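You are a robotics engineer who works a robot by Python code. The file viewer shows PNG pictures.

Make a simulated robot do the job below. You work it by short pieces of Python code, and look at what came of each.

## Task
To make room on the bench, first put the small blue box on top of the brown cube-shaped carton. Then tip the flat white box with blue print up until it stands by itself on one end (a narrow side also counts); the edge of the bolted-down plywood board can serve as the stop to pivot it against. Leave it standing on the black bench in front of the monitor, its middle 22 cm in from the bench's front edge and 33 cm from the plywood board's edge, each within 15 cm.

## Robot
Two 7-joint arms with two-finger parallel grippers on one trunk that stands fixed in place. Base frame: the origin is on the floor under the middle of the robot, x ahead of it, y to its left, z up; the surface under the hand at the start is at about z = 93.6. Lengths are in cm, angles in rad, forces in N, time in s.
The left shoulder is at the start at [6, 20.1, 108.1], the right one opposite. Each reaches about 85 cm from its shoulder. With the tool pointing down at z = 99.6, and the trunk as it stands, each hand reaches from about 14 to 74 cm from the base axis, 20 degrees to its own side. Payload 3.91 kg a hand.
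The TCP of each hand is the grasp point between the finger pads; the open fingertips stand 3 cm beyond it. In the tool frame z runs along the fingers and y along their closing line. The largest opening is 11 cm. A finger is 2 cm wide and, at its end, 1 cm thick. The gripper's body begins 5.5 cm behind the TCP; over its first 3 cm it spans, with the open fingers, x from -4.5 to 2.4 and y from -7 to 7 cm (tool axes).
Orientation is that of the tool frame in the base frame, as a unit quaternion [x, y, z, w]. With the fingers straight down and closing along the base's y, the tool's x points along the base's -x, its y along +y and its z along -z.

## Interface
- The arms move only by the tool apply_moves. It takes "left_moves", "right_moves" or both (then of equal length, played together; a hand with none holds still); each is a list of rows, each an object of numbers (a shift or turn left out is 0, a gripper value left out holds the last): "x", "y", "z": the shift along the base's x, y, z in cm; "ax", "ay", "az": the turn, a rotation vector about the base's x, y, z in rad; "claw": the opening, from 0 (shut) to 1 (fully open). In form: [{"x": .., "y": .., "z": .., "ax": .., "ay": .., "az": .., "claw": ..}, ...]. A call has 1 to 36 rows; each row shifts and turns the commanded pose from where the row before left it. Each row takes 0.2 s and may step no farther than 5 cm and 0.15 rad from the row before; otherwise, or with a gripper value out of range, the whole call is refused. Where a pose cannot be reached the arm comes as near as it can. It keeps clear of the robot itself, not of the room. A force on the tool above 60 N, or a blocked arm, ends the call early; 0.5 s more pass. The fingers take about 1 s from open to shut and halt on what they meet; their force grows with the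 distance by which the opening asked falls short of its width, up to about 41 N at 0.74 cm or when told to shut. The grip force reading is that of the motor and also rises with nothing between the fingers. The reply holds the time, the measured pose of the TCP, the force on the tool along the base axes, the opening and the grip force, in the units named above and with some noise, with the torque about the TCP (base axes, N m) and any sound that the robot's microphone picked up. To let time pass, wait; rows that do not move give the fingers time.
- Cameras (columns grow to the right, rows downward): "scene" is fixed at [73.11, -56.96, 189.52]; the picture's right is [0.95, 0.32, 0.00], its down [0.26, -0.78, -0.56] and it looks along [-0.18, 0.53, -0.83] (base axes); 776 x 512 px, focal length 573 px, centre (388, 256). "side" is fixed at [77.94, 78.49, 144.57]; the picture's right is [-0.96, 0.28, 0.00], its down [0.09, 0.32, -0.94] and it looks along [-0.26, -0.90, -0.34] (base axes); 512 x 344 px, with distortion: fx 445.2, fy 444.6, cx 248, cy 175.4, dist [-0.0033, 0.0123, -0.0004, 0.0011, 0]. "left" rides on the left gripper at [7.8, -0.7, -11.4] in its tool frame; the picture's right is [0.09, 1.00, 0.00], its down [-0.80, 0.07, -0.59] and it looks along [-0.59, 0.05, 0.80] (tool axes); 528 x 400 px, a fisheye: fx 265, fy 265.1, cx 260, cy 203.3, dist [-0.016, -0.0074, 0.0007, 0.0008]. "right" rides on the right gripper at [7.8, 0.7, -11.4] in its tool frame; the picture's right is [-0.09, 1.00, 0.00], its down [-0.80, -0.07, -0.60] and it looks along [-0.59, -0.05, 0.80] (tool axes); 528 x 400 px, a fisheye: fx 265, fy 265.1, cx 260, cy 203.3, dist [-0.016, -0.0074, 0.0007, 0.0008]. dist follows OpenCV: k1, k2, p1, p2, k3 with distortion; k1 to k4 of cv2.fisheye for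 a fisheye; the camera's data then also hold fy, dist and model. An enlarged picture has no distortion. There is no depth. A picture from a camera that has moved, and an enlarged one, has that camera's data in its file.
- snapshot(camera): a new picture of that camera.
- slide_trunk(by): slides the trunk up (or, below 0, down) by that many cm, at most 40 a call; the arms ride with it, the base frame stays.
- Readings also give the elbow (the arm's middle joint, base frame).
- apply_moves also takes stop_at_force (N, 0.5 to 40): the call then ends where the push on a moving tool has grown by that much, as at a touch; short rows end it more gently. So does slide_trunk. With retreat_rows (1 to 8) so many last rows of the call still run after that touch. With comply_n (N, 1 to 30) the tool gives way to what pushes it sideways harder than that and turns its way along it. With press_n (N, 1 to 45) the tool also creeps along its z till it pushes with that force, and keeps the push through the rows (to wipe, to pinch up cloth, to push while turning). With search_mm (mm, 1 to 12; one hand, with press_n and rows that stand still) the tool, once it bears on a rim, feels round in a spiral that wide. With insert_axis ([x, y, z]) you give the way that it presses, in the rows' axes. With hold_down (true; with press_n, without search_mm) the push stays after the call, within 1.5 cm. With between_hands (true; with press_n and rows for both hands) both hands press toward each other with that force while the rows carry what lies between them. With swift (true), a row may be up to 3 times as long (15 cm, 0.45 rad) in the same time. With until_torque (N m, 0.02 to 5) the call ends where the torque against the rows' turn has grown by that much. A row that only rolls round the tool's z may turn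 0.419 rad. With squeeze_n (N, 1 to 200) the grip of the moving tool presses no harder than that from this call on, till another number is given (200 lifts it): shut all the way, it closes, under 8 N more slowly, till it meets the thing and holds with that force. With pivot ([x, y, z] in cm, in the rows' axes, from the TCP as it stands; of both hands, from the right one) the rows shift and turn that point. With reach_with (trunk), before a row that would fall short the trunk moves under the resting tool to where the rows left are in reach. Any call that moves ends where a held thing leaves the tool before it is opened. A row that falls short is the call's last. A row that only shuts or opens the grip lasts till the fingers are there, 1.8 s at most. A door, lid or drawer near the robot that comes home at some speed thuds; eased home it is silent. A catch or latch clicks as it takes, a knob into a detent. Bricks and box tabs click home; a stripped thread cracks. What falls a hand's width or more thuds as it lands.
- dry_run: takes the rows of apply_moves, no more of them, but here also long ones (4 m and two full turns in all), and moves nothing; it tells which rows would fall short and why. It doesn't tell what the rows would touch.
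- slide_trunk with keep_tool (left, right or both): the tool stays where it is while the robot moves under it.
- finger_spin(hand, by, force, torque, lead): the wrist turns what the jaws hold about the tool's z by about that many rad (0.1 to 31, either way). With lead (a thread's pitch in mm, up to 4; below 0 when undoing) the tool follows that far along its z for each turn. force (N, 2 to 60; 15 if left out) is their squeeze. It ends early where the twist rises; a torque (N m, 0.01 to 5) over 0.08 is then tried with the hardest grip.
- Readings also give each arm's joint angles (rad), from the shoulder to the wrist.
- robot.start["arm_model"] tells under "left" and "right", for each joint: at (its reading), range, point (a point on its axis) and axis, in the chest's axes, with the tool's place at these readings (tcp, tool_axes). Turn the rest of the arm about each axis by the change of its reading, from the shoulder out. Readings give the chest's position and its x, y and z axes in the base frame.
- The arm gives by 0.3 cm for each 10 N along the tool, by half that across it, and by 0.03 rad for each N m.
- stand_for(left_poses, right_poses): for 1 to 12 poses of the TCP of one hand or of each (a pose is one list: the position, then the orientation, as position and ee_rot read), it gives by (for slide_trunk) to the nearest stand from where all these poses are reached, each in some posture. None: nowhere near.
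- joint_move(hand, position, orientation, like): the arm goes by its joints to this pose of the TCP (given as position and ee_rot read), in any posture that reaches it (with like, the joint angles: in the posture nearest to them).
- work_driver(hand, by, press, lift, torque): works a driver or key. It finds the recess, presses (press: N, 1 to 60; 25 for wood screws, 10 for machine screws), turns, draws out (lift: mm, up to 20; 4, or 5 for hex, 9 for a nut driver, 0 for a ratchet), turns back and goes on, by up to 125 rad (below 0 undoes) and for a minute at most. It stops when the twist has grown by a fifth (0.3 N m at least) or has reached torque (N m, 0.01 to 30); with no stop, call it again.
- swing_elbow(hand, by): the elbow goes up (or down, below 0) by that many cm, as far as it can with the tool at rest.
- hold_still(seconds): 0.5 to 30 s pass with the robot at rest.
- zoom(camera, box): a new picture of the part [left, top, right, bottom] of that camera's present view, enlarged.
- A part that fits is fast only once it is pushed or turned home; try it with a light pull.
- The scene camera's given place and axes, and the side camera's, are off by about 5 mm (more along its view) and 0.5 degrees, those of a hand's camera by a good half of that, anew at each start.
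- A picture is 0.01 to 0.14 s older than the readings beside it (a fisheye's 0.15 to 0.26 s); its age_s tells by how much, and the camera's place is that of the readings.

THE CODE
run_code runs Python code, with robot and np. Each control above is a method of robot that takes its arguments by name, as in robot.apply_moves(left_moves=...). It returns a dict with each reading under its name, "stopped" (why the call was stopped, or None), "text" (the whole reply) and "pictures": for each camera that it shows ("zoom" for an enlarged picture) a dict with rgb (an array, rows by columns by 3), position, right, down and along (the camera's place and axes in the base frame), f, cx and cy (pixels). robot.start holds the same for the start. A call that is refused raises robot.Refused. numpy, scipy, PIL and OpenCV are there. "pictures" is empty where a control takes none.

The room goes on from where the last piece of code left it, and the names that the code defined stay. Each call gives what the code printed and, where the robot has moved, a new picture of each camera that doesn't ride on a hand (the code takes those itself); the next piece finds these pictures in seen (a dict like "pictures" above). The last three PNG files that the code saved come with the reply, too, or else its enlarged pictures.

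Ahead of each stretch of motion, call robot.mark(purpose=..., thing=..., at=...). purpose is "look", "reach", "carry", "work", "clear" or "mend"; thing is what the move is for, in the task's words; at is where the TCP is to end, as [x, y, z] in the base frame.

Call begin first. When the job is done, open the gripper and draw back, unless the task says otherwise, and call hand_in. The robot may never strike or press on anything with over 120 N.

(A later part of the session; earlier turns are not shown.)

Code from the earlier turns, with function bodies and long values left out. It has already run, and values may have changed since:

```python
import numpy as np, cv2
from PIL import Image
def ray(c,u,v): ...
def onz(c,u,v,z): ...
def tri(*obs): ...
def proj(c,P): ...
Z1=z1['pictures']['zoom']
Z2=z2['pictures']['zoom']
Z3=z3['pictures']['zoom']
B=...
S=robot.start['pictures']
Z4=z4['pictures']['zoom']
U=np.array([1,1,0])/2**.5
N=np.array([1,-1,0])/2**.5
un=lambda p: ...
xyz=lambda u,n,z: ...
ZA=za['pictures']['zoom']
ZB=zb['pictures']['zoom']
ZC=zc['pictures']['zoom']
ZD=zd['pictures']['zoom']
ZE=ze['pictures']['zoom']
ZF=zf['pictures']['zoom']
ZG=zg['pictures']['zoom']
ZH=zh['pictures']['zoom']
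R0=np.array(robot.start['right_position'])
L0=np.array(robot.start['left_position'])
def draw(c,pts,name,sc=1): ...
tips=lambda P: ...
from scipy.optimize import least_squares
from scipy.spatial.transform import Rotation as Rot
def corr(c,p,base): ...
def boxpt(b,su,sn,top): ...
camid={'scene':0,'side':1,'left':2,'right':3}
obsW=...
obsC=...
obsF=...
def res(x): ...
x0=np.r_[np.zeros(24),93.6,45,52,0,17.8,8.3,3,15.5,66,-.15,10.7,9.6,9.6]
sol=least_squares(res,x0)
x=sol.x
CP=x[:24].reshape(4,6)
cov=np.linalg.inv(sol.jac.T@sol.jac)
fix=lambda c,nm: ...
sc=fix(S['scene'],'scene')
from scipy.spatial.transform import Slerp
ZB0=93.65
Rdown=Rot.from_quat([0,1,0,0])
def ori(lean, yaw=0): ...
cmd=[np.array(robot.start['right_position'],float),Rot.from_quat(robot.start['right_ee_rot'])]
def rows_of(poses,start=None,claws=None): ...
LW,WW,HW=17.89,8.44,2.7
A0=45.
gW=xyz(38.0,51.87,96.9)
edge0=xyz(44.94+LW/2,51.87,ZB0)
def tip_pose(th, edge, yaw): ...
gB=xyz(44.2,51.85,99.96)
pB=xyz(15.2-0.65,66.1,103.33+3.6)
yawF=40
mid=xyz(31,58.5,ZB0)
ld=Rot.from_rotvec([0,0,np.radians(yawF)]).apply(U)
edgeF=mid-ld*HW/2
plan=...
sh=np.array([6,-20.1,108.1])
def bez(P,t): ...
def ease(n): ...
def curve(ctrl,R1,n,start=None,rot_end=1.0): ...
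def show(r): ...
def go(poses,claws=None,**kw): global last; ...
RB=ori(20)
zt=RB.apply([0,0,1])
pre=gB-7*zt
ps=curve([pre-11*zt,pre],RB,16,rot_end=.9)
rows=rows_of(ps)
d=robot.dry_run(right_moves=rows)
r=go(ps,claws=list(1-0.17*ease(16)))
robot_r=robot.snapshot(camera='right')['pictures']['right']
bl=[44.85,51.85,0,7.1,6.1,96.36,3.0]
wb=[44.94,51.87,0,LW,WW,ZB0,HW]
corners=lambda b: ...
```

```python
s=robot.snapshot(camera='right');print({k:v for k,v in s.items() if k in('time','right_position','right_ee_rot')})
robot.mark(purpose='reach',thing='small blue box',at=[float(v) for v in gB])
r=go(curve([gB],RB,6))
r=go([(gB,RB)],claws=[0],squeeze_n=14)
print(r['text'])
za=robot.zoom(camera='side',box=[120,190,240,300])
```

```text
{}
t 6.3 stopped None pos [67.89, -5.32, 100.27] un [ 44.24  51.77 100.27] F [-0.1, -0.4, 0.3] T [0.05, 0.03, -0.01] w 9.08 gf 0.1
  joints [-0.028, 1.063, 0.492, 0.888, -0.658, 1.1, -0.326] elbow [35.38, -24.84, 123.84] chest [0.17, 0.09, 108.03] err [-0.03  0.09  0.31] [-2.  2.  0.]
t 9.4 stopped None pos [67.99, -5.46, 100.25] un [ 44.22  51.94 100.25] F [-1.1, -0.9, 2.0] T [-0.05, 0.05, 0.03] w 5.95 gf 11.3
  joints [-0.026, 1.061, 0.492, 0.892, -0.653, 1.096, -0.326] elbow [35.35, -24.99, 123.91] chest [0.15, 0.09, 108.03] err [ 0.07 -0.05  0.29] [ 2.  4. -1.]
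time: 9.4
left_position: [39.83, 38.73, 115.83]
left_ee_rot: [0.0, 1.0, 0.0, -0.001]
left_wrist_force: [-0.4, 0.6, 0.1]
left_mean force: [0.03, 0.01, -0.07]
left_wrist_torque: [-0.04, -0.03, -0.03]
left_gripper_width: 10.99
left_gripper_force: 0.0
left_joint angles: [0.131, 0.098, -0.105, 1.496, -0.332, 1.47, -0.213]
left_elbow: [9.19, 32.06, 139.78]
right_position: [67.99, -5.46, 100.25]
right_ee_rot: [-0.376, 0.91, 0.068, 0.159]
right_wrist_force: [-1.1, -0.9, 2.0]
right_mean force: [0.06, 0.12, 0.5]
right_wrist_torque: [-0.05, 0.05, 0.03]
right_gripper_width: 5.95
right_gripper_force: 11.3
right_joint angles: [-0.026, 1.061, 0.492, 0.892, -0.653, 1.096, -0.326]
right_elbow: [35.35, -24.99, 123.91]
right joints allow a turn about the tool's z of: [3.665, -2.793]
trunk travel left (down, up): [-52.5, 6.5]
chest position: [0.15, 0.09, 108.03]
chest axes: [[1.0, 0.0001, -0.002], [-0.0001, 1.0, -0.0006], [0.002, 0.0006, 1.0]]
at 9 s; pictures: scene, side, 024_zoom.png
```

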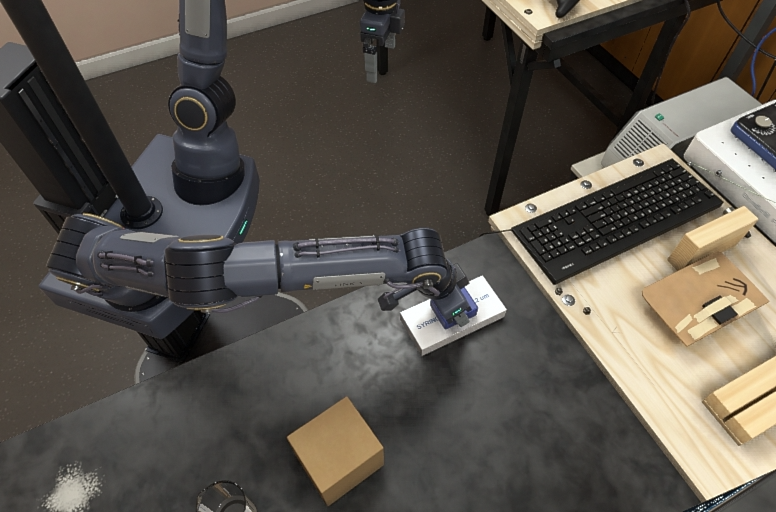

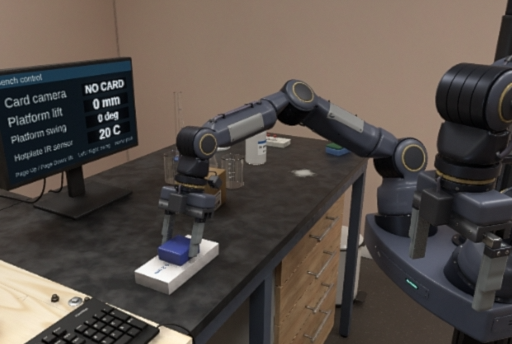

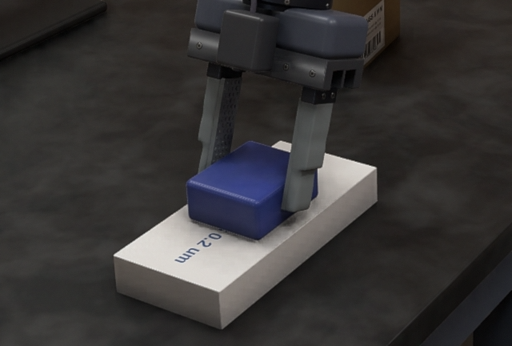

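```python
RP=ori(20,9)
ctr=xyz(15.21,66.13,103.33)
pB=ctr+(RP*RB.inv()).apply(gB-xyz(44.87,51.9,96.36))
ps=curve([gB+[0,0,14],pB+[0,0,9],pB+[0,0,1.0]],RP,18)
rows=rows_of(ps);print(max(np.linalg.norm([r['x'],r['y'],r['z']]) for r in rows))
print([ (round(float(np.linalg.norm((p-pB)[:2])),1),round(float(p[2]-3.6-103.33),1)) for p,_ in ps])
d=robot.dry_run(right_moves=rows);print(d['text'])
if 'every row' in d['text']:
    robot.mark(purpose='carry',thing='small blue box',at=[float(v) for v in pB])
    r=go(ps)
    r=go([(pB+[0,0,1.0-0.25*(i+1)],RP) for i in range(7)],stop_at_force=3)
    print(r['text'])
    za=robot.zoom(camera='side',box=[150,120,270,230]);zb=robot.zoom(camera='scene',box=[250,370,430,512])
```

```text
3.5360528372657662
[(32.9, -6.7), (32.9, -5.7), (32.5, -4.3), (31.6, -2.5), (30.1, -0.5), (27.8, 1.3), (25.0, 2.8), (21.8, 4.1), (18.3, 4.9), (14.8, 5.5), (11.4, 5.7), (8.2, 5.6), (5.3, 5.1), (2.9, 4.4), (1.2, 3.4), (0.3, 2.2), (0.0, 1.3), (0.0, 1.0)]
every row is in reach
t 14.1 stopped None pos [56.95, -36.62, 108.14] un [ 14.38  66.16 108.14] F [0.3, -0.1, -0.7] T [0.01, -0.01, -0.02] w 5.95 gf 12.2
  joints [0.658, 0.621, 0.667, 1.114, -0.412, 1.312, -1.04] elbow [21.6, -40.72, 129.84] chest [0.18, 0.02, 108.08] err [-0.13 -0.1   0.21] [ 5. -1.  2.]
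t 15.7 stopped stopped in row 5 (right hand): the force on the tool changed by as much as was asked; the commanded pose now lies on the row's line, as far along as the tool got pos [56.94, -36.57, 107.17] un [ 14.4   66.12 107.17] F [0.2, 0.2, 0.0] T [0.01, 0.01, 0.02] w 5.95 gf 12.5
  joints [0.665, 0.628, 0.661, 1.131, -0.414, 1.29, -1.044] elbow [21.55, -41.24, 129.39] chest [0.18, 0.02, 108.08] err [0. 0. 0.] [0. 0. 0.]
time: 15.7
left_position: [39.83, 38.63, 115.87]
left_ee_rot: [0.0, 1.0, 0.0, -0.001]
left_wrist_force: [0.6, 0.3, 0.0]
left_wrist_torque: [0.04, 0.01, 0.03]
left_gripper_width: 10.99
left_gripper_force: 0.1
left_joint angles: [0.131, 0.099, -0.103, 1.491, -0.332, 1.475, -0.213]
left_elbow: [9.13, 32.27, 139.44]
right_position: [56.94, -36.57, 107.17]
right_ee_rot: [-0.446, 0.878, 0.082, 0.156]
right_wrist_force: [0.2, 0.2, 0.0]
right_wrist_torque: [0.01, 0.01, 0.02]
right_gripper_width: 5.95
right_gripper_force: 12.5
right_joint angles: [0.665, 0.628, 0.661, 1.131, -0.414, 1.29, -1.044]
right_elbow: [21.55, -41.24, 129.39]
right joints allow a turn about the tool's z of: [4.363, -2.094]
trunk travel left (down, up): [-52.4, 6.6]
chest position: [0.18, 0.02, 108.08]
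chest axes: [[1.0, 0.0, -0.0017], [0.0, 1.0, 0.0002], [0.0017, -0.0002, 1.0]]
stopped in row 5 (right hand): the force on the tool changed by as much as was asked; the commanded pose now lies on the row's line, as far along as the tool got
at 16 s; pictures: scene, side, 029_zoom.png, 030_zoom.png
```

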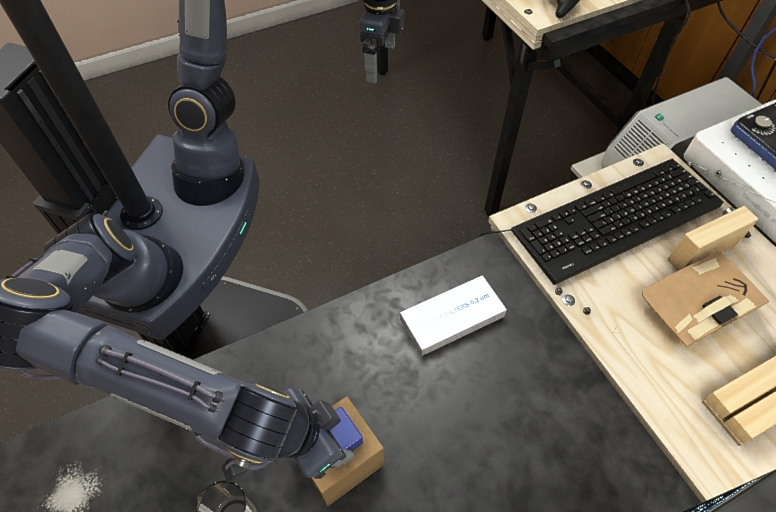

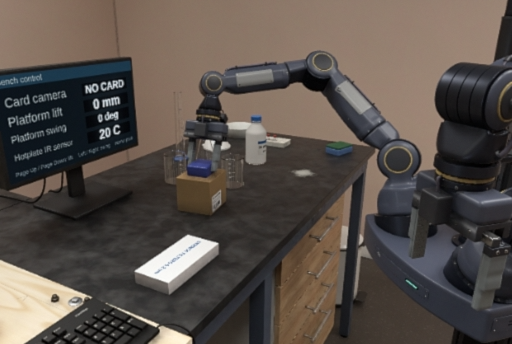

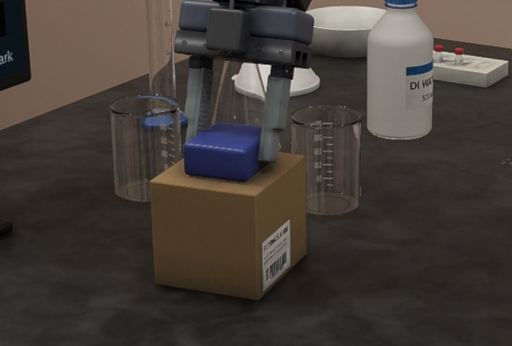

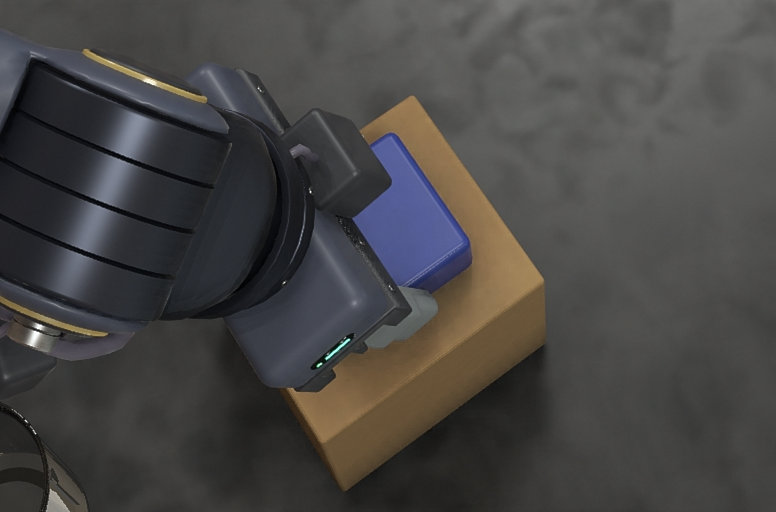

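```python
def hand_pts(op=11):
    P=[]
    def box(xr,yr,zr,st=1.):
        for x_ in np.linspace(*xr,max(2,int((xr[1]-xr[0])/st)+1)):
            for y_ in np.linspace(*yr,max(2,int((yr[1]-yr[0])/st)+1)):
                for z_ in np.linspace(*zr,max(2,int((zr[1]-zr[0])/st)+1)): P.append((x_,y_,z_))
    box((-1,1),(op/2,op/2+1.3),(-5.5,3));box((-1,1),(-op/2-1.3,-op/2),(-5.5,3));nf=len(P)
    box((-2.4,2.4),(-7,7),(-10,-5.5));box((-4.5,-2.4),(-2,2),(-10,-5.5));box((-4,4),(-4,4),(-17,-10),2);box((-5.5,5.5),(-5.5,5.5),(-25,-16),2);box((7,10.4),(-1,2.4),(-14,-10.8))
    return np.array(P),nf
def sdbox(P,b):
    cu,cn,yaw,L,Wd,z0,H=b
    a=np.cos(yaw)*U+np.sin(yaw)*N; w=-np.sin(yaw)*U+np.cos(yaw)*N
    d=P-xyz(cu,cn,z0+H/2);q=np.abs(np.stack([d@a,d@w,d[:,2]],1))-np.array([L,Wd,H])/2
    return (np.linalg.norm(np.maximum(q,0),axis=1)+np.minimum(q.max(1),0)).min()
cart=[15.21,66.13,-.16,10.8,9.82,ZB0,9.67];blue2=[15.1,66.1,-.157,7,6,103.3,3];beak=[-3,67.5,0,8,8,ZB0,10]
def clear(poses,op=11,obs=None):
    H,nf=hand_pts(op);out=[]
    for p,R in poses:
        P=R.apply(H)+p
        out.append([sdbox(P,b) for b in obs]+[P[:nf,2].min()-ZB0,P[nf:,2].min()-ZB0])
    return np.array(out)
# arm model
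am=robot.start['arm_model']['right'];q0=np.array(am['at']);PT=np.array(am['point']);AX=np.array(am['axis']);AX/=np.linalg.norm(AX,axis=1)[:,None];RG=np.array(am['range'])
def fk(q):
    R=Rot.identity();t=np.zeros(3)
    for i in range(7):
        Ri=Rot.from_rotvec(AX[i]*(q[i]-q0[i]));t=t+R.apply(PT[i]-Ri.apply(PT[i]));R=R*Ri
    return R.apply(am['tcp'])+t+np.array([.15,.07,108.03]),R*Rot.from_matrix(np.array(am['tool_axes']).T)
def ik(p,R,q):
    f=lambda x:np.r_[fk(x)[0]-p,30*(fk(x)[1]*R.inv()).as_rotvec(),.3*(x-q)]
    s=least_squares(f,np.clip(q,RG[:,0]+1e-3,RG[:,1]-1e-3),bounds=(RG[:,0],RG[:,1]));return s.x,np.linalg.norm(s.fun[:6])
print('fk',fk(np.array(last['right_joint angles']))[0])
A0=48.;RW=ori(A0);zw=RW.apply([0,0,1])
gW=xyz(37.9,51.87,ZB0+0.45+3*np.cos(np.radians(A0))+np.sin(np.radians(A0)));print('gW',un(gW))
preW=gW+[0,0,6.0]-2.0*U
p0=cmd[0]
psA=curve([p0+[0,0,9],xyz(22,56,119),preW+[0,0,9]-3*U,preW],RW,17)
# turn only after rising clear
sl=Slerp([0,1],Rot.concatenate([cmd[1],RW]));ss=np.clip((np.arange(1,18)-4)/12,0,1);psA=[(p,sl((1-np.cos(np.pi*s_))/2)) for (p,_),s_ in zip(psA,ss)]
psB=curve([gW],RW,6,start=psA[-1])
print(np.c_[[un(p) for p,_ in psA+psB],clear(psA+psB,10.5,[cart,blue2,beak,wb])])
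sm=lambda s:(lambda t:t*t*(3-2*t))(np.clip(s,0,1))
def tip_path(n,mid,yawF,lift=lambda th:0,TH=72):
    ld=Rot.from_rotvec([0,0,np.radians(yawF)]).apply(U);eF=mid-ld*HW/2
    # hand's ground track goes straight till TH, then the box pivots on its planted edge
    pT=tip_pose(TH,eF,yawF)[0];out=[];info=[]
    for s in ease(n):
        th=90*s;yaw=yawF*sm(th/80)
        off=tip_pose(th,np.zeros(3),yaw)[0]
        k=min(th/TH,1)
        e_line=gW+(pT-gW)*k-off; e_line[2]=ZB0
        b=sm((th-45)/(80-45));e=e_line*(1-b)+eF*b
        p,R,Rb=tip_pose(th,e+[0,0,lift(th)],yaw);out.append((p,R));info.append((th,yaw,e,Rb))
    return out,info
mid=xyz(31.5,57.5,ZB0)
psT,info=tip_path(30,mid,55)
q=np.array(last['right_joint angles'])
for p,R in (psA+psB)[::3]+[psB[-1]]: q,e=ik(p,R,q)
print('q at grip',q,e)
bp=np.array([boxpt(wb,a,c,t) for a in np.linspace(-1,1,19) for c in np.linspace(-1,1,9) for t in (0,1)])-edge0
cl=clear(psT,8.4,[cart,blue2])
for i,((p,R),(th,yaw,e,Rb)) in enumerate(zip(psT,info)):
    if i%2==0: continue
    q,er=ik(p,R,q);w=p-20.5*R.apply([0,0,1])
    print(round(th),round(yaw),'tcp',un(p),'edge',un(e)[:2],'reach',round(np.linalg.norm(w-sh),1),'cl',cl[i],round(sdbox(Rb.apply(bp)+e,cart),1),'q',q,round(er,2))
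```

```text
fk [ 56.79 -36.56 107.37]
gW [37.9  51.87 96.85]
[[ 14.41  66.12 107.47   0.99   2.14  10.35  22.64  10.63  18.12]
 [ 14.46  66.05 108.37   1.87   2.09  11.25  22.94  11.53  19.02]
 [ 14.68  65.77 109.8    3.29   1.87  12.68  23.34  12.96  20.44]
 [ 15.29  65.05 111.54   5.04   2.4   14.44  23.61  14.7   22.19]
 [ 16.48  63.76 113.23   6.72   3.75  16.1   23.45  16.39  23.84]
 [ 18.27  61.99 114.45   7.96   5.    17.27  22.76  17.63  24.98]
 [ 20.53  59.98 114.99   8.58   6.3   17.89  21.52  18.19  25.35]
 [ 23.07  57.98 114.79   9.21   7.96  18.16  19.75  17.99  24.91]
 [ 25.7   56.17 113.93  10.17   9.92  18.37  17.62  17.15  23.76]
 [ 28.22  54.67 112.55  11.43  11.05  18.7   15.03  15.81  21.99]
 [ 30.48  53.52 110.81  11.2   10.06  19.16  12.4   14.13  19.32]
 [ 32.37  52.73 108.9    9.41   9.18  19.25   9.95  12.29  16.54]
 [ 33.83  52.24 107.     8.1    9.13  19.52   7.86  10.47  13.9 ]
 [ 34.84  51.99 105.31   7.54   8.02  19.89   6.21   8.84  11.64]
 [ 35.47  51.9  103.98   7.53   7.06  19.02   4.97   7.56   9.95]
 [ 35.8   51.87 103.14   7.14   6.62  18.49   4.17   6.74   8.99]
 [ 35.9   51.87 102.85   6.89   6.5   18.37   3.89   6.45   8.7 ]
 [ 36.03  51.87 102.45   6.55   6.37  18.21   3.5    6.05   8.3 ]
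 [ 36.4   51.87 101.35   5.66   6.13  17.81   2.47   4.95   7.2 ]
 [ 36.9   51.87  99.85   4.66   5.7   17.37   1.27   3.45   5.7 ]
 [ 37.4   51.87  98.35   4.04   5.5   17.07   1.03   1.95   4.2 ]
 [ 37.77  51.87  97.25   3.76   5.31  16.94   1.03   0.85   3.1 ]
 [ 37.9   51.87  96.85   3.59   5.3   16.91   1.03   0.45   2.7 ]]
q at grip [ 0.37  0.87  0.58  1.54 -0.44  0.28 -0.6 ] 5.3617834318785315e-05
1 0 tcp [37.79 51.98 97.12] edge [53.71 51.98] reach 47.0 cl [3.8  5.24 0.7  3.23] 16.6 q [ 0.36  0.86  0.58  1.53 -0.44  0.31 -0.59] 0.0
4 0 tcp [37.45 52.32 97.93] edge [53.18 52.21] reach 47.7 cl [4.29 5.42 1.43 4.79] 16.1 q [ 0.33  0.84  0.56  1.5  -0.43  0.39 -0.57] 0.0
9 2 tcp [36.91 52.86 99.2 ] edge [52.23 52.39] reach 49.1 cl [5.81 6.03 2.6  7.3 ] 15.3 q [ 0.3   0.82  0.54  1.43 -0.44  0.53 -0.57] 0.0
15 5 tcp [ 36.19  53.58 100.85] edge [50.76 52.31] reach 51.3 cl [ 5.05  6.87  4.14 10.5 ] 14.4 q [ 0.26  0.81  0.54  1.33 -0.44  0.74 -0.6 ] 0.0
22 11 tcp [ 35.32  54.46 102.72] edge [48.63 51.97] reach 54.1 cl [ 5.6   6.06  5.94 13.01] 13.4 q [ 0.21  0.83  0.53  1.18 -0.46  1.   -0.68] 0.0
31 18 tcp [ 34.33  55.45 104.65] edge [45.75 51.64] reach 57.2 cl [ 8.94  7.3   7.83 15.56] 12.1 q [ 0.13  0.87  0.5   0.99 -0.51  1.26 -0.8 ] 0.0
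40 28 tcp [ 33.28  56.51 106.43] edge [42.23 51.79] reach 59.7 cl [12.59 10.47  9.67 17.91] 10.4 q [ 0.05  0.92  0.47  0.82 -0.59  1.49 -0.97] 0.0
50 37 tcp [ 31.81  57.88 107.91] edge [38.1  53.09] reach 61.0 cl [10.17 12.69 11.23 19.63] 8.5 q [-0.02  0.95  0.42  0.71 -0.7   1.64 -1.16] 0.0
59 46 tcp [ 29.65  60.01 108.99] edge [33.51 56.07] reach 61.1 cl [ 6.51  8.45 12.21 19.89] 6.4 q [-0.04  0.94  0.36  0.69 -0.81  1.68 -1.33] 0.0
67 51 tcp [ 29.16  60.66 109.64] edge [31.13 58.19] reach 60.6 cl [ 5.71  6.82 12.83 19.68] 5.6 q [-0.09  0.93  0.31  0.74 -0.92  1.67 -1.4 ] 0.0
75 54 tcp [ 30.11  59.47 109.92] edge [30.7  58.64] reach 59.9 cl [ 6.74  7.81 13.14 19.12] 6.3 q [-0.16  0.93  0.27  0.8  -1.01  1.66 -1.38] 0.0
81 55 tcp [ 31.17  57.97 109.93] edge [30.73 58.61] reach 59.5 cl [ 8.03  9.32 13.23 18.4 ] 7.3 q [-0.22  0.95  0.23  0.83 -1.08  1.67 -1.32] 0.0
86 55 tcp [ 31.94  56.88 109.82] edge [30.73 58.61] reach 59.4 cl [ 9.   10.46 13.19 17.72] 8.0 q [-0.27  0.98  0.2   0.84 -1.12  1.69 -1.28] 0.0
89 55 tcp [ 32.4   56.21 109.69] edge [30.73 58.61] reach 59.3 cl [ 9.61 11.16 13.12 17.23] 8.5 q [-0.3   1.    0.18  0.85 -1.15  1.71 -1.26] 0.0
90 55 tcp [ 32.56  55.98 109.64] edge [30.73 58.61] reach 59.3 cl [ 9.81 11.4  13.09 17.06] 8.6 q [-0.31  1.    0.18  0.85 -1.16  1.71 -1.25] 0.0
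at 16 s; pictures: none, as the robot has not moved
```

```python
A0=46.;RW=ori(A0);zw=RW.apply([0,0,1])
gW=xyz(37.9,51.87,ZB0+0.45+3*np.cos(np.radians(A0))+np.sin(np.radians(A0)))
preW=gW+[0,0,5.0]-1.7*U
p0=cmd[0].copy()
psA=curve([p0+[0,0,9],xyz(22,56,118),preW+[0,0,9]-3*U,preW],RW,17)
sl=Slerp([0,1],Rot.concatenate([cmd[1],RW]));ss=np.clip((np.arange(1,18)-4)/12,0,1);psA=[(p,sl((1-np.cos(np.pi*s_))/2)) for (p,_),s_ in zip(psA,ss)]
cl=[0.78]*4+list(np.linspace(0.8,1,6))+[1]*7
d=robot.dry_run(right_moves=rows_of(psA));print(d['text'],clear(psA,8.6,[cart,blue2,beak,wb]).min(0))
if 'every row' in d['text']:
    robot.mark(purpose='clear',thing='small blue box',at=[float(v) for v in p0])
    r=go([(p0,cmd[1])],claws=[0.78])
    if r['right_gripper_width']>7.8:
        robot.mark(purpose='reach',thing='flat white box with blue print',at=[float(v) for v in gW])
        r=go(psA,claws=cl)
        cr=robot.snapshot(camera='right')['pictures']['right']
        draw(cr,corners(wb),'a.png',2)
        za=robot.zoom(camera='side',box=[120,130,300,300]);Image.fromarray(za['pictures']['zoom']['rgb']).save('b.png')
```

```text
every row is in reach [ 0.97  0.94 10.35  2.75  5.45  8.27]
t 16.4 stopped None pos [56.92, -36.57, 107.19] un [ 14.39  66.11 107.19] F [-0.5, 0.4, 0.1] T [-0.03, 0.01, -0.01] w 8.66 gf 0.1
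  joints [0.663, 0.628, 0.661, 1.129, -0.414, 1.292, -1.044] elbow [21.55, -41.24, 129.39] chest [0.18, 0.02, 108.08] err [-0.02  0.    0.02] [-1.  2.  0.]
t 20.5 stopped None pos [62.4, -11.19, 102.16] un [ 36.21  52.04 102.16] F [-0.9, -0.4, 0.0] T [0.01, 0.02, 0.0] w 10.98 gf 0.1
  joints [0.379, 0.745, 0.634, 1.546, -0.429, 0.422, -0.546] elbow [27.48, -36.52, 128.52] chest [0.19, 0.03, 108.15] err [ 0.13 -0.11  0.26] [-5.  2.  2.]
at 21 s; pictures: scene, side, a.png, b.png
```

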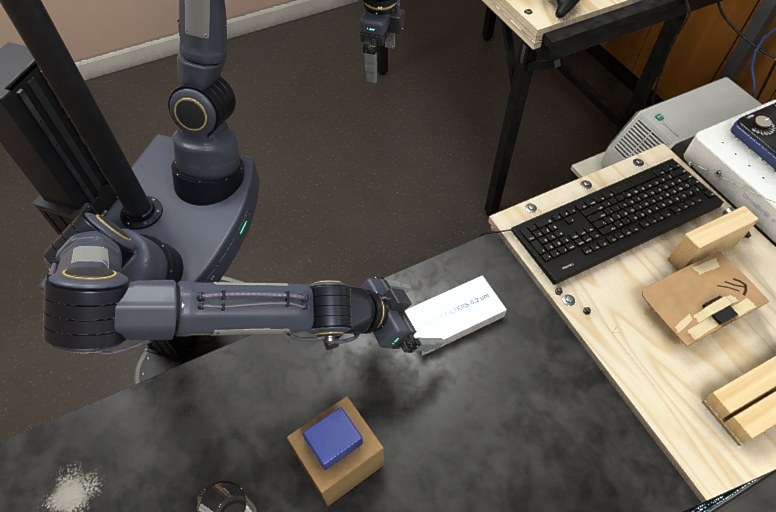

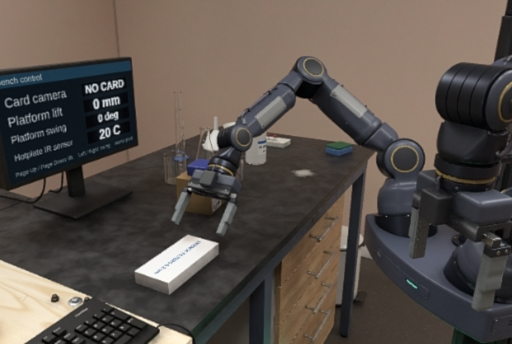

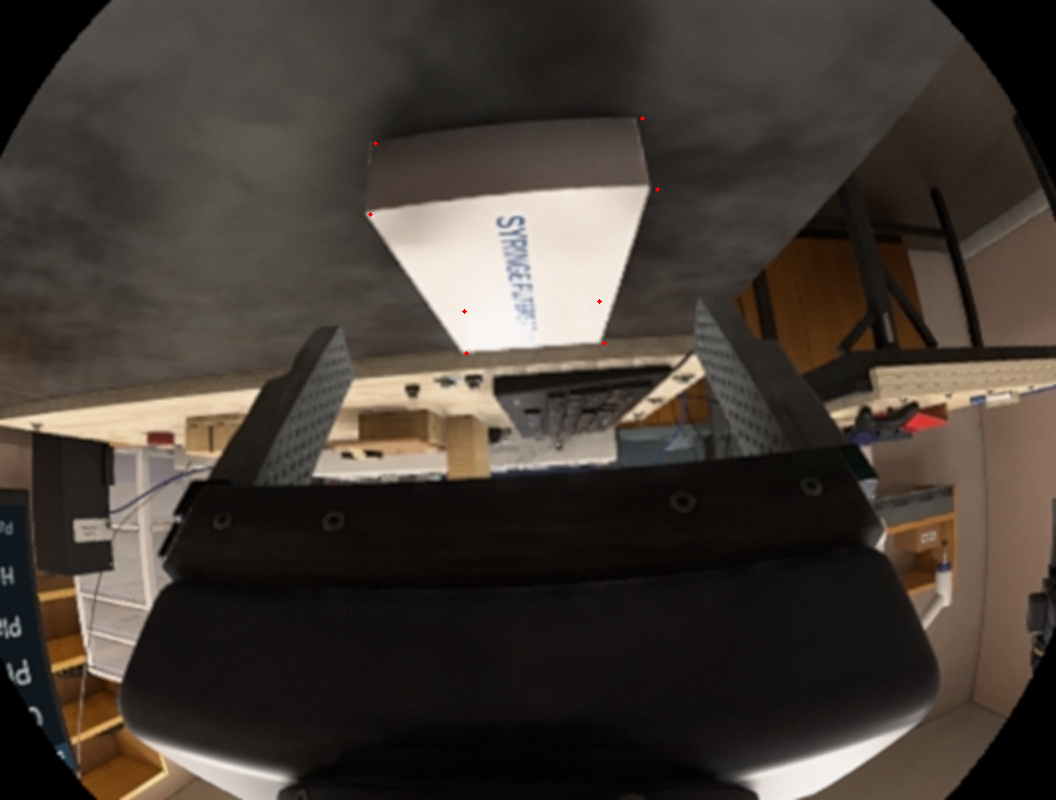

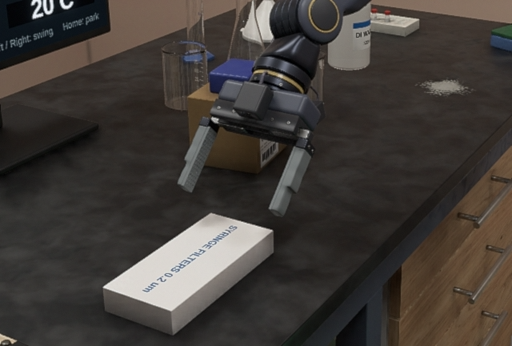

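```python
tg=gW+0.0*N+[0,0,-0.2]
robot.mark(purpose='reach',thing='flat white box with blue print',at=[float(v) for v in gW])
r=go(curve([tg],RW,6))
if not r['stopped']:
    r=go([(tg,RW)],claws=[0],squeeze_n=25)
print(r['text'])
za=robot.zoom(camera='side',box=[120,190,260,300])
cr=robot.snapshot(camera='right')['pictures']['right']
draw(cr,corners(wb),'a.png',2);Image.fromarray(za['pictures']['zoom']['rgb']).save('b.png')
```

```text
t 22.1 stopped None pos [63.66, -9.74, 96.7] un [38.13 51.9  96.7 ] F [-0.1, 0.5, -0.9] T [-0.04, -0.02, -0.01] w 10.98 gf 0.1
  joints [0.339, 0.862, 0.562, 1.52, -0.469, 0.323, -0.548] elbow [30.09, -35.64, 125.74] chest [0.2, 0.04, 108.15] err [ 0.18  0.14 -0.  ] [-5.  2.  2.]
t 23.8 stopped None pos [63.56, -9.87, 96.86] un [37.96 51.92 96.86] F [0.3, -0.4, 0.0] T [0.02, -0.03, -0.01] w 8.47 gf 23.5
  joints [0.342, 0.862, 0.564, 1.525, -0.469, 0.319, -0.55] elbow [30.1, -35.96, 125.56] chest [0.21, 0.04, 108.15] err [0.08 0.01 0.16] [-4. -0.  2.]
time: 23.8
left_position: [39.84, 38.68, 115.85]
left_ee_rot: [0.0, 1.0, 0.0, -0.001]
left_wrist_force: [-0.3, 0.4, -0.4]
left_mean force: [-0.04, -0.03, -0.15]
left_wrist_torque: [0.0, -0.02, 0.03]
left_gripper_width: 10.99
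left_gripper_force: 0.1
left_joint angles: [0.131, 0.098, -0.103, 1.494, -0.332, 1.471, -0.213]
left_elbow: [9.7, 32.16, 139.83]
right_position: [63.56, -9.87, 96.86]
right_ee_rot: [-0.354, 0.85, 0.148, 0.36]
right_wrist_force: [0.3, -0.4, 0.0]
right_mean force: [-0.05, -0.1, -0.07]
right_wrist_torque: [0.02, -0.03, -0.01]
right_gripper_width: 8.47
right_gripper_force: 23.5
right_joint angles: [0.342, 0.862, 0.564, 1.525, -0.469, 0.319, -0.55]
right_elbow: [30.1, -35.96, 125.56]
right joints allow a turn about the tool's z of: [4.712, -2.967]
trunk travel left (down, up): [-52.4, 6.6]
chest position: [0.21, 0.04, 108.15]
chest axes: [[1.0, 0.0, -0.002], [0.0, 1.0, -0.0002], [0.002, 0.0002, 1.0]]
at 24 s; pictures: scene, side, a.png, b.png
```

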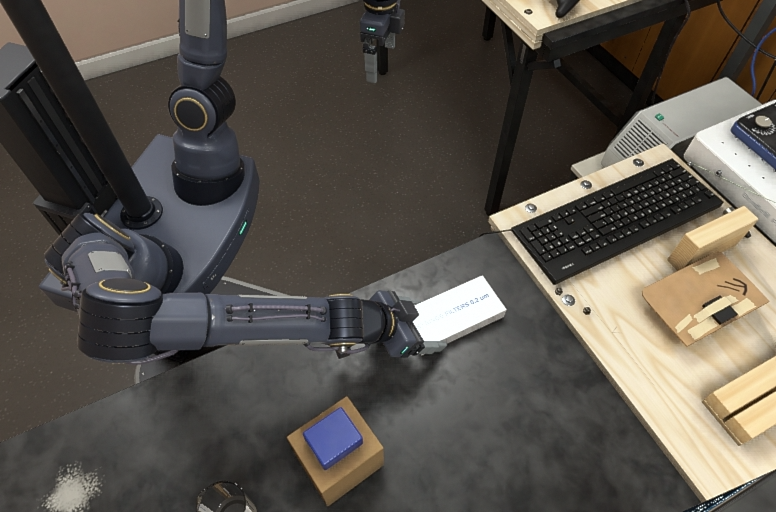

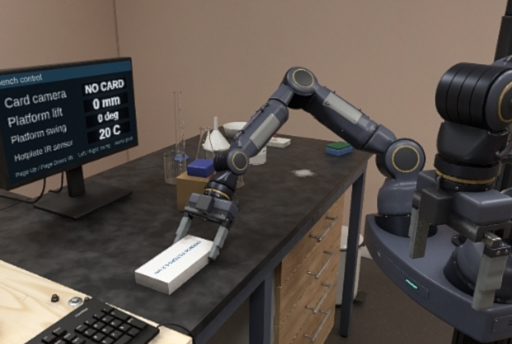

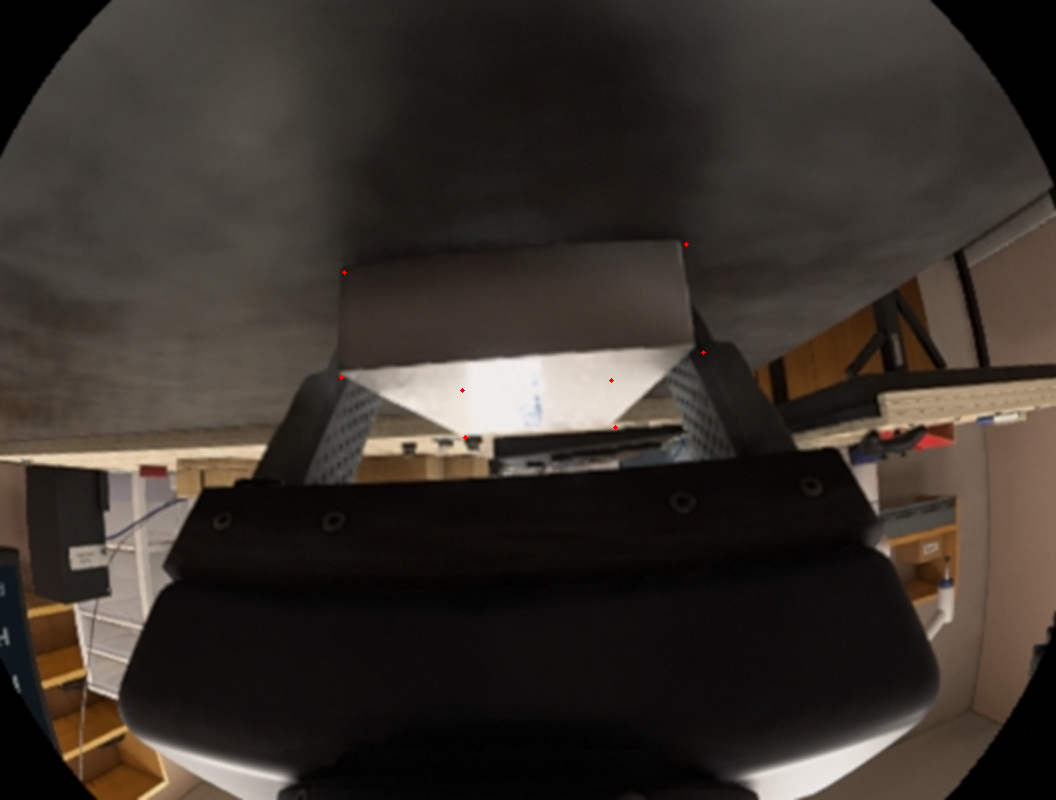

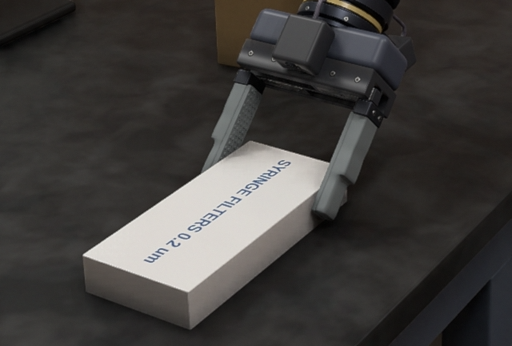

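```python
gW=np.array(last['right_position'],float);cmd[0]=gW.copy()
edge0=xyz(44.94+LW/2,un(gW)[1],ZB0)
mid=xyz(31.0,58.3,ZB0)
lift=lambda th:-0.12*sm(th/10)*(1-sm((th-40)/22))
psT,info=tip_path(34,mid,55,lift)
rows=rows_of(psT);print(max(np.linalg.norm([r['x'],r['y'],r['z']]) for r in rows),max(np.linalg.norm([r['ax'],r['ay'],r['az']]) for r in rows))
bp=np.array([boxpt(wb,a,c,t) for a in np.linspace(-1,1,19) for c in np.linspace(-1,1,9) for t in (0,1)])-edge0
c1=clear(psT,8.4,[cart,blue2]).min(0);c2=min(min(sdbox(Rb.apply(bp)+e,cart),sdbox(Rb.apply(bp)+e,blue2)) for _,_,e,Rb in info)
print('clear',c1,c2,'reach',max(np.linalg.norm(p-20.5*R.apply([0,0,1])-sh) for p,R in psT))
d=robot.dry_run(right_moves=rows+[dict(x=0,y=0,z=6)]);print(d['text'])
if 'every row' in d['text'] and c2>3.5 and c1[:2].min()>3:
    robot.mark(purpose='work',thing='flat white box with blue print',at=[float(v) for v in psT[-1][0]])
    r=go(psT)
    print(r['text'])
    za=robot.zoom(camera='side',box=[100,130,270,290]);zb=robot.zoom(camera='scene',box=[330,300,500,440])
    cr=robot.snapshot(camera='right')['pictures']['right']
    th,yaw,e,Rb=info[-1];cw=Rb.apply(np.array(corners(wb))-edge0)+e
    draw(cr,cw,'a.png',2);draw(fix(za['pictures']['zoom'],'side'),cw,'b.png',2);draw(fix(zb['pictures']['zoom'],'scene'),cw,'c.png')
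```

```text
1.614691246619288 0.10375203964196653
clear [4.01 5.4  0.45 3.33] 4.925689622386703 reach 61.32898812361039
every row is in reach
t 30.7 stopped None pos [62.87, -17.53, 109.63] un [ 32.06  56.85 109.63] F [0.5, -0.8, 1.6] T [-0.15, 0.02, 0.03] w 8.46 gf 24.2
  joints [-0.297, 0.991, 0.188, 0.88, -1.21, 1.707, -1.243] elbow [33.29, -18.74, 128.66] chest [0.12, 0.1, 108.09] err [ 0.05 -0.06  0.06] [-5.  1.  7.]
time: 30.7
left_position: [39.95, 38.73, 115.76]
left_ee_rot: [0.0, 1.0, 0.0, -0.001]
left_wrist_force: [0.9, 0.4, -0.3]
left_wrist_torque: [-0.03, 0.01, 0.0]
left_gripper_width: 10.99
left_gripper_force: 0.1
left_joint angles: [0.131, 0.098, -0.105, 1.494, -0.332, 1.471, -0.213]
left_elbow: [9.7, 32.16, 139.83]
right_position: [62.87, -17.53, 109.63]
right_ee_rot: [0.712, -0.593, 0.289, 0.242]
right_wrist_force: [0.5, -0.8, 1.6]
right_wrist_torque: [-0.15, 0.02, 0.03]
right_gripper_width: 8.46
right_gripper_force: 24.2
right_joint angles: [-0.297, 0.991, 0.188, 0.88, -1.21, 1.707, -1.243]
right_elbow: [33.29, -18.74, 128.66]
right joints allow a turn about the tool's z of: [4.363, -1.745]
trunk travel left (down, up): [-52.4, 6.6]
chest position: [0.12, 0.1, 108.09]
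chest axes: [[1.0, 0.0, -0.0021], [0.0, 1.0, -0.0008], [0.0021, 0.0008, 1.0]]
at 31 s; pictures: scene, side, a.png, b.png, c.png
```

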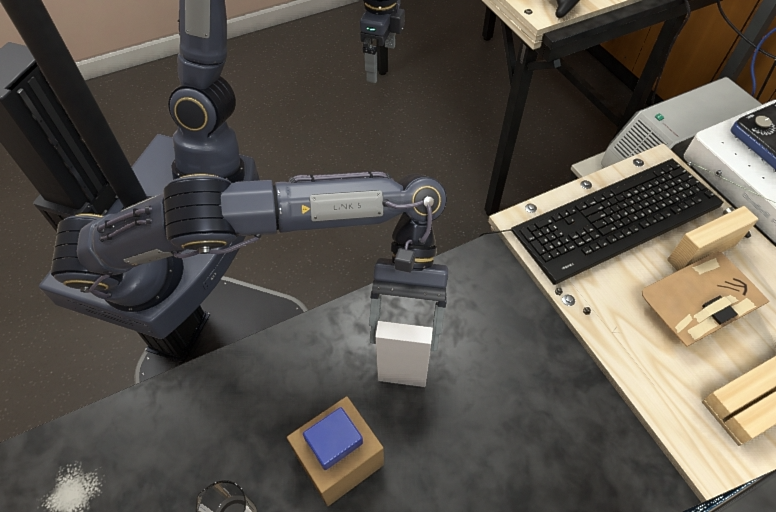

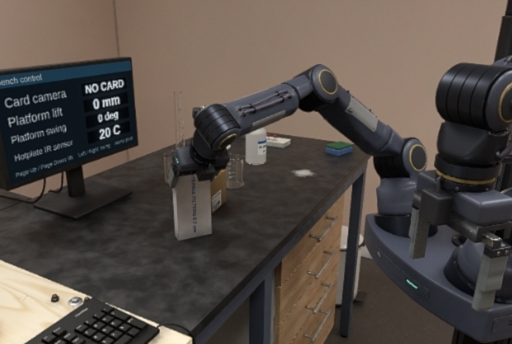

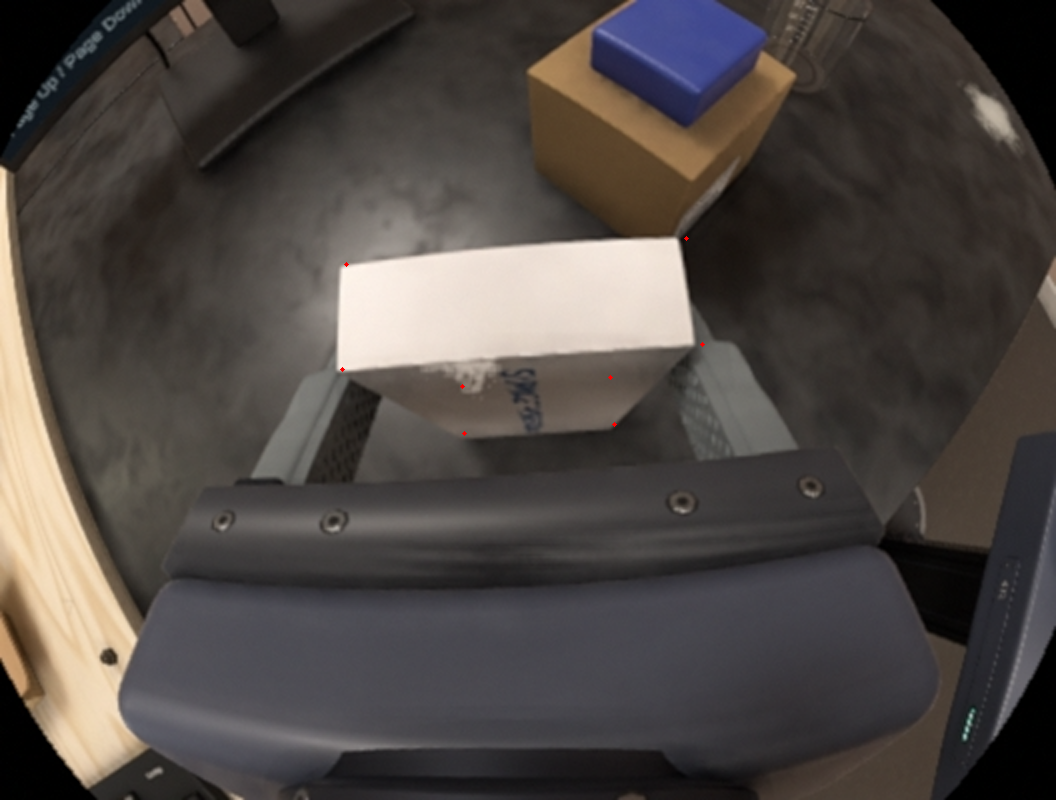

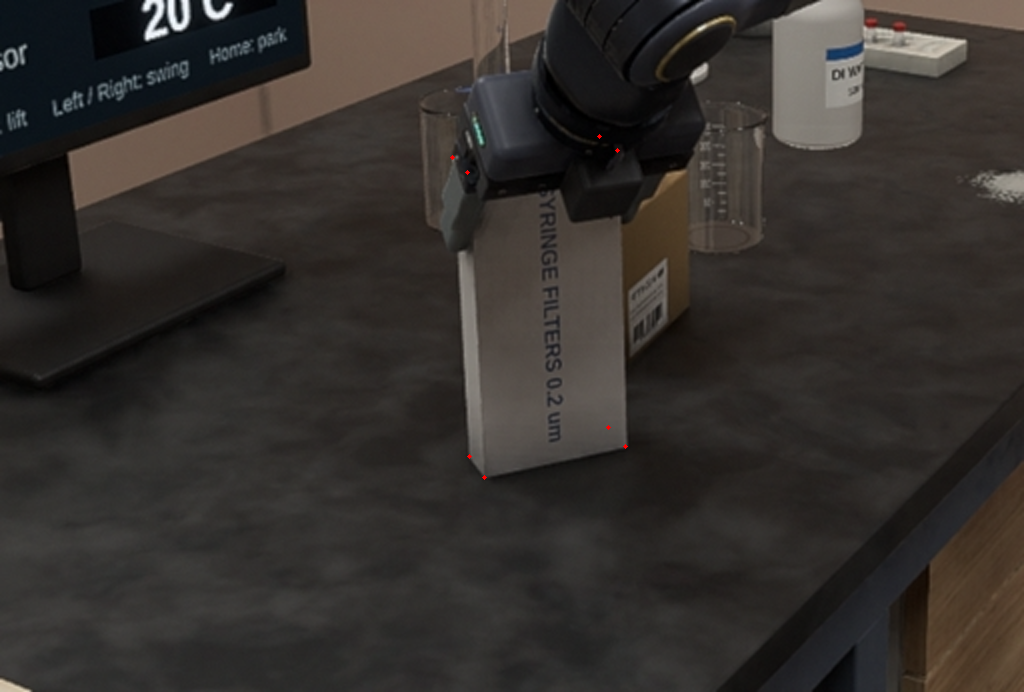

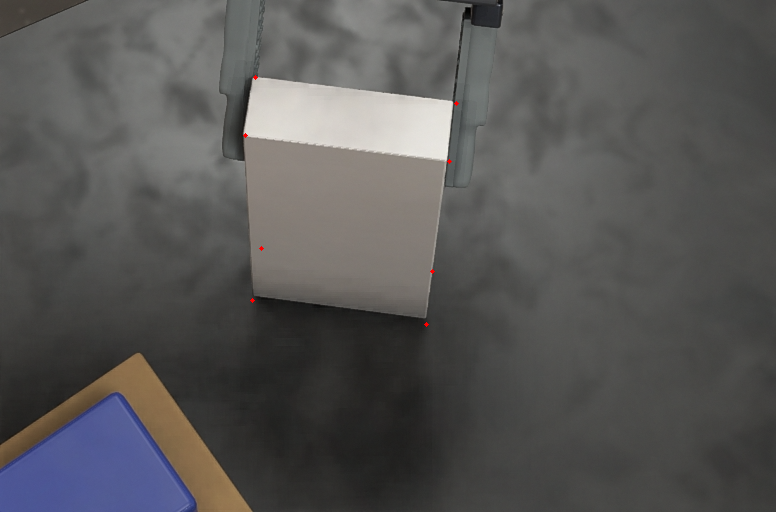

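```python
p0,RF=cmd[0].copy(),cmd[1]
ld=Rot.from_rotvec([0,0,np.radians(55)]).apply(U)
stand=[31.0,58.3,-np.radians(55),HW,WW,ZB0,LW]
pe=p0+np.array([-10,4,11.])
psO=curve([p0+[0,0,8]+2.5*ld,p0+[0,0,11]+3*ld,pe],RF,13)
print(np.c_[[p-p0 for p,_ in psO],clear(psO,11,[stand,blue2])[:,:2]])
d=robot.dry_run(right_moves=rows_of(psO));print(d['text'])
robot.mark(purpose='clear',thing='flat white box with blue print',at=[float(v) for v in pe])
r=go([(p0,RF)]*5,claws=[0.8,0.85,0.92,1,1])
za=robot.zoom(camera='side',box=[100,130,270,290]);zb=robot.zoom(camera='scene',box=[330,300,500,440])
cr=robot.snapshot(camera='right')['pictures']['right']
draw(cr,cw,'a.png',2);draw(fix(za['pictures']['zoom'],'side'),cw,'b.png',2);draw(fix(zb['pictures']['zoom'],'scene'),cw,'c.png')
```

```text
[[ -0.01   0.08   0.25   1.28  10.35]
 [ -0.05   0.31   1.     1.28  10.75]
 [ -0.13   0.67   2.2    1.27  11.46]
 [ -0.25   1.13   3.78   1.23  12.53]
 [ -0.51   1.68   5.64   1.61  13.93]
 [ -1.1    2.26   7.62   3.25  15.58]
 [ -2.37   2.81   9.32   5.06  17.23]
 [ -4.2    3.23  10.31   6.28  18.46]
 [ -6.08   3.52  10.75   6.98  19.38]
 [ -7.71   3.74  10.93   7.39  20.14]
 [ -8.96   3.88  10.99   7.65  20.72]
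 [ -9.74   3.97  11.     7.79  20.71]
 [-10.     4.    11.     7.84  20.71]]
every row is in reach
t 32.5 stopped None pos [62.81, -17.55, 109.65] un [ 32.    56.82 109.65] F [-0.5, 0.1, -0.7] T [-0.02, 0.0, -0.01] w 10.99 gf 0.1
  joints [-0.295, 0.991, 0.187, 0.883, -1.208, 1.703, -1.234] elbow [32.89, -18.54, 128.42] chest [0.13, 0.09, 108.09] err [-0.01 -0.08  0.08] [-4. -4.  4.]
at 33 s; pictures: scene, side, a.png, b.png, c.png
```

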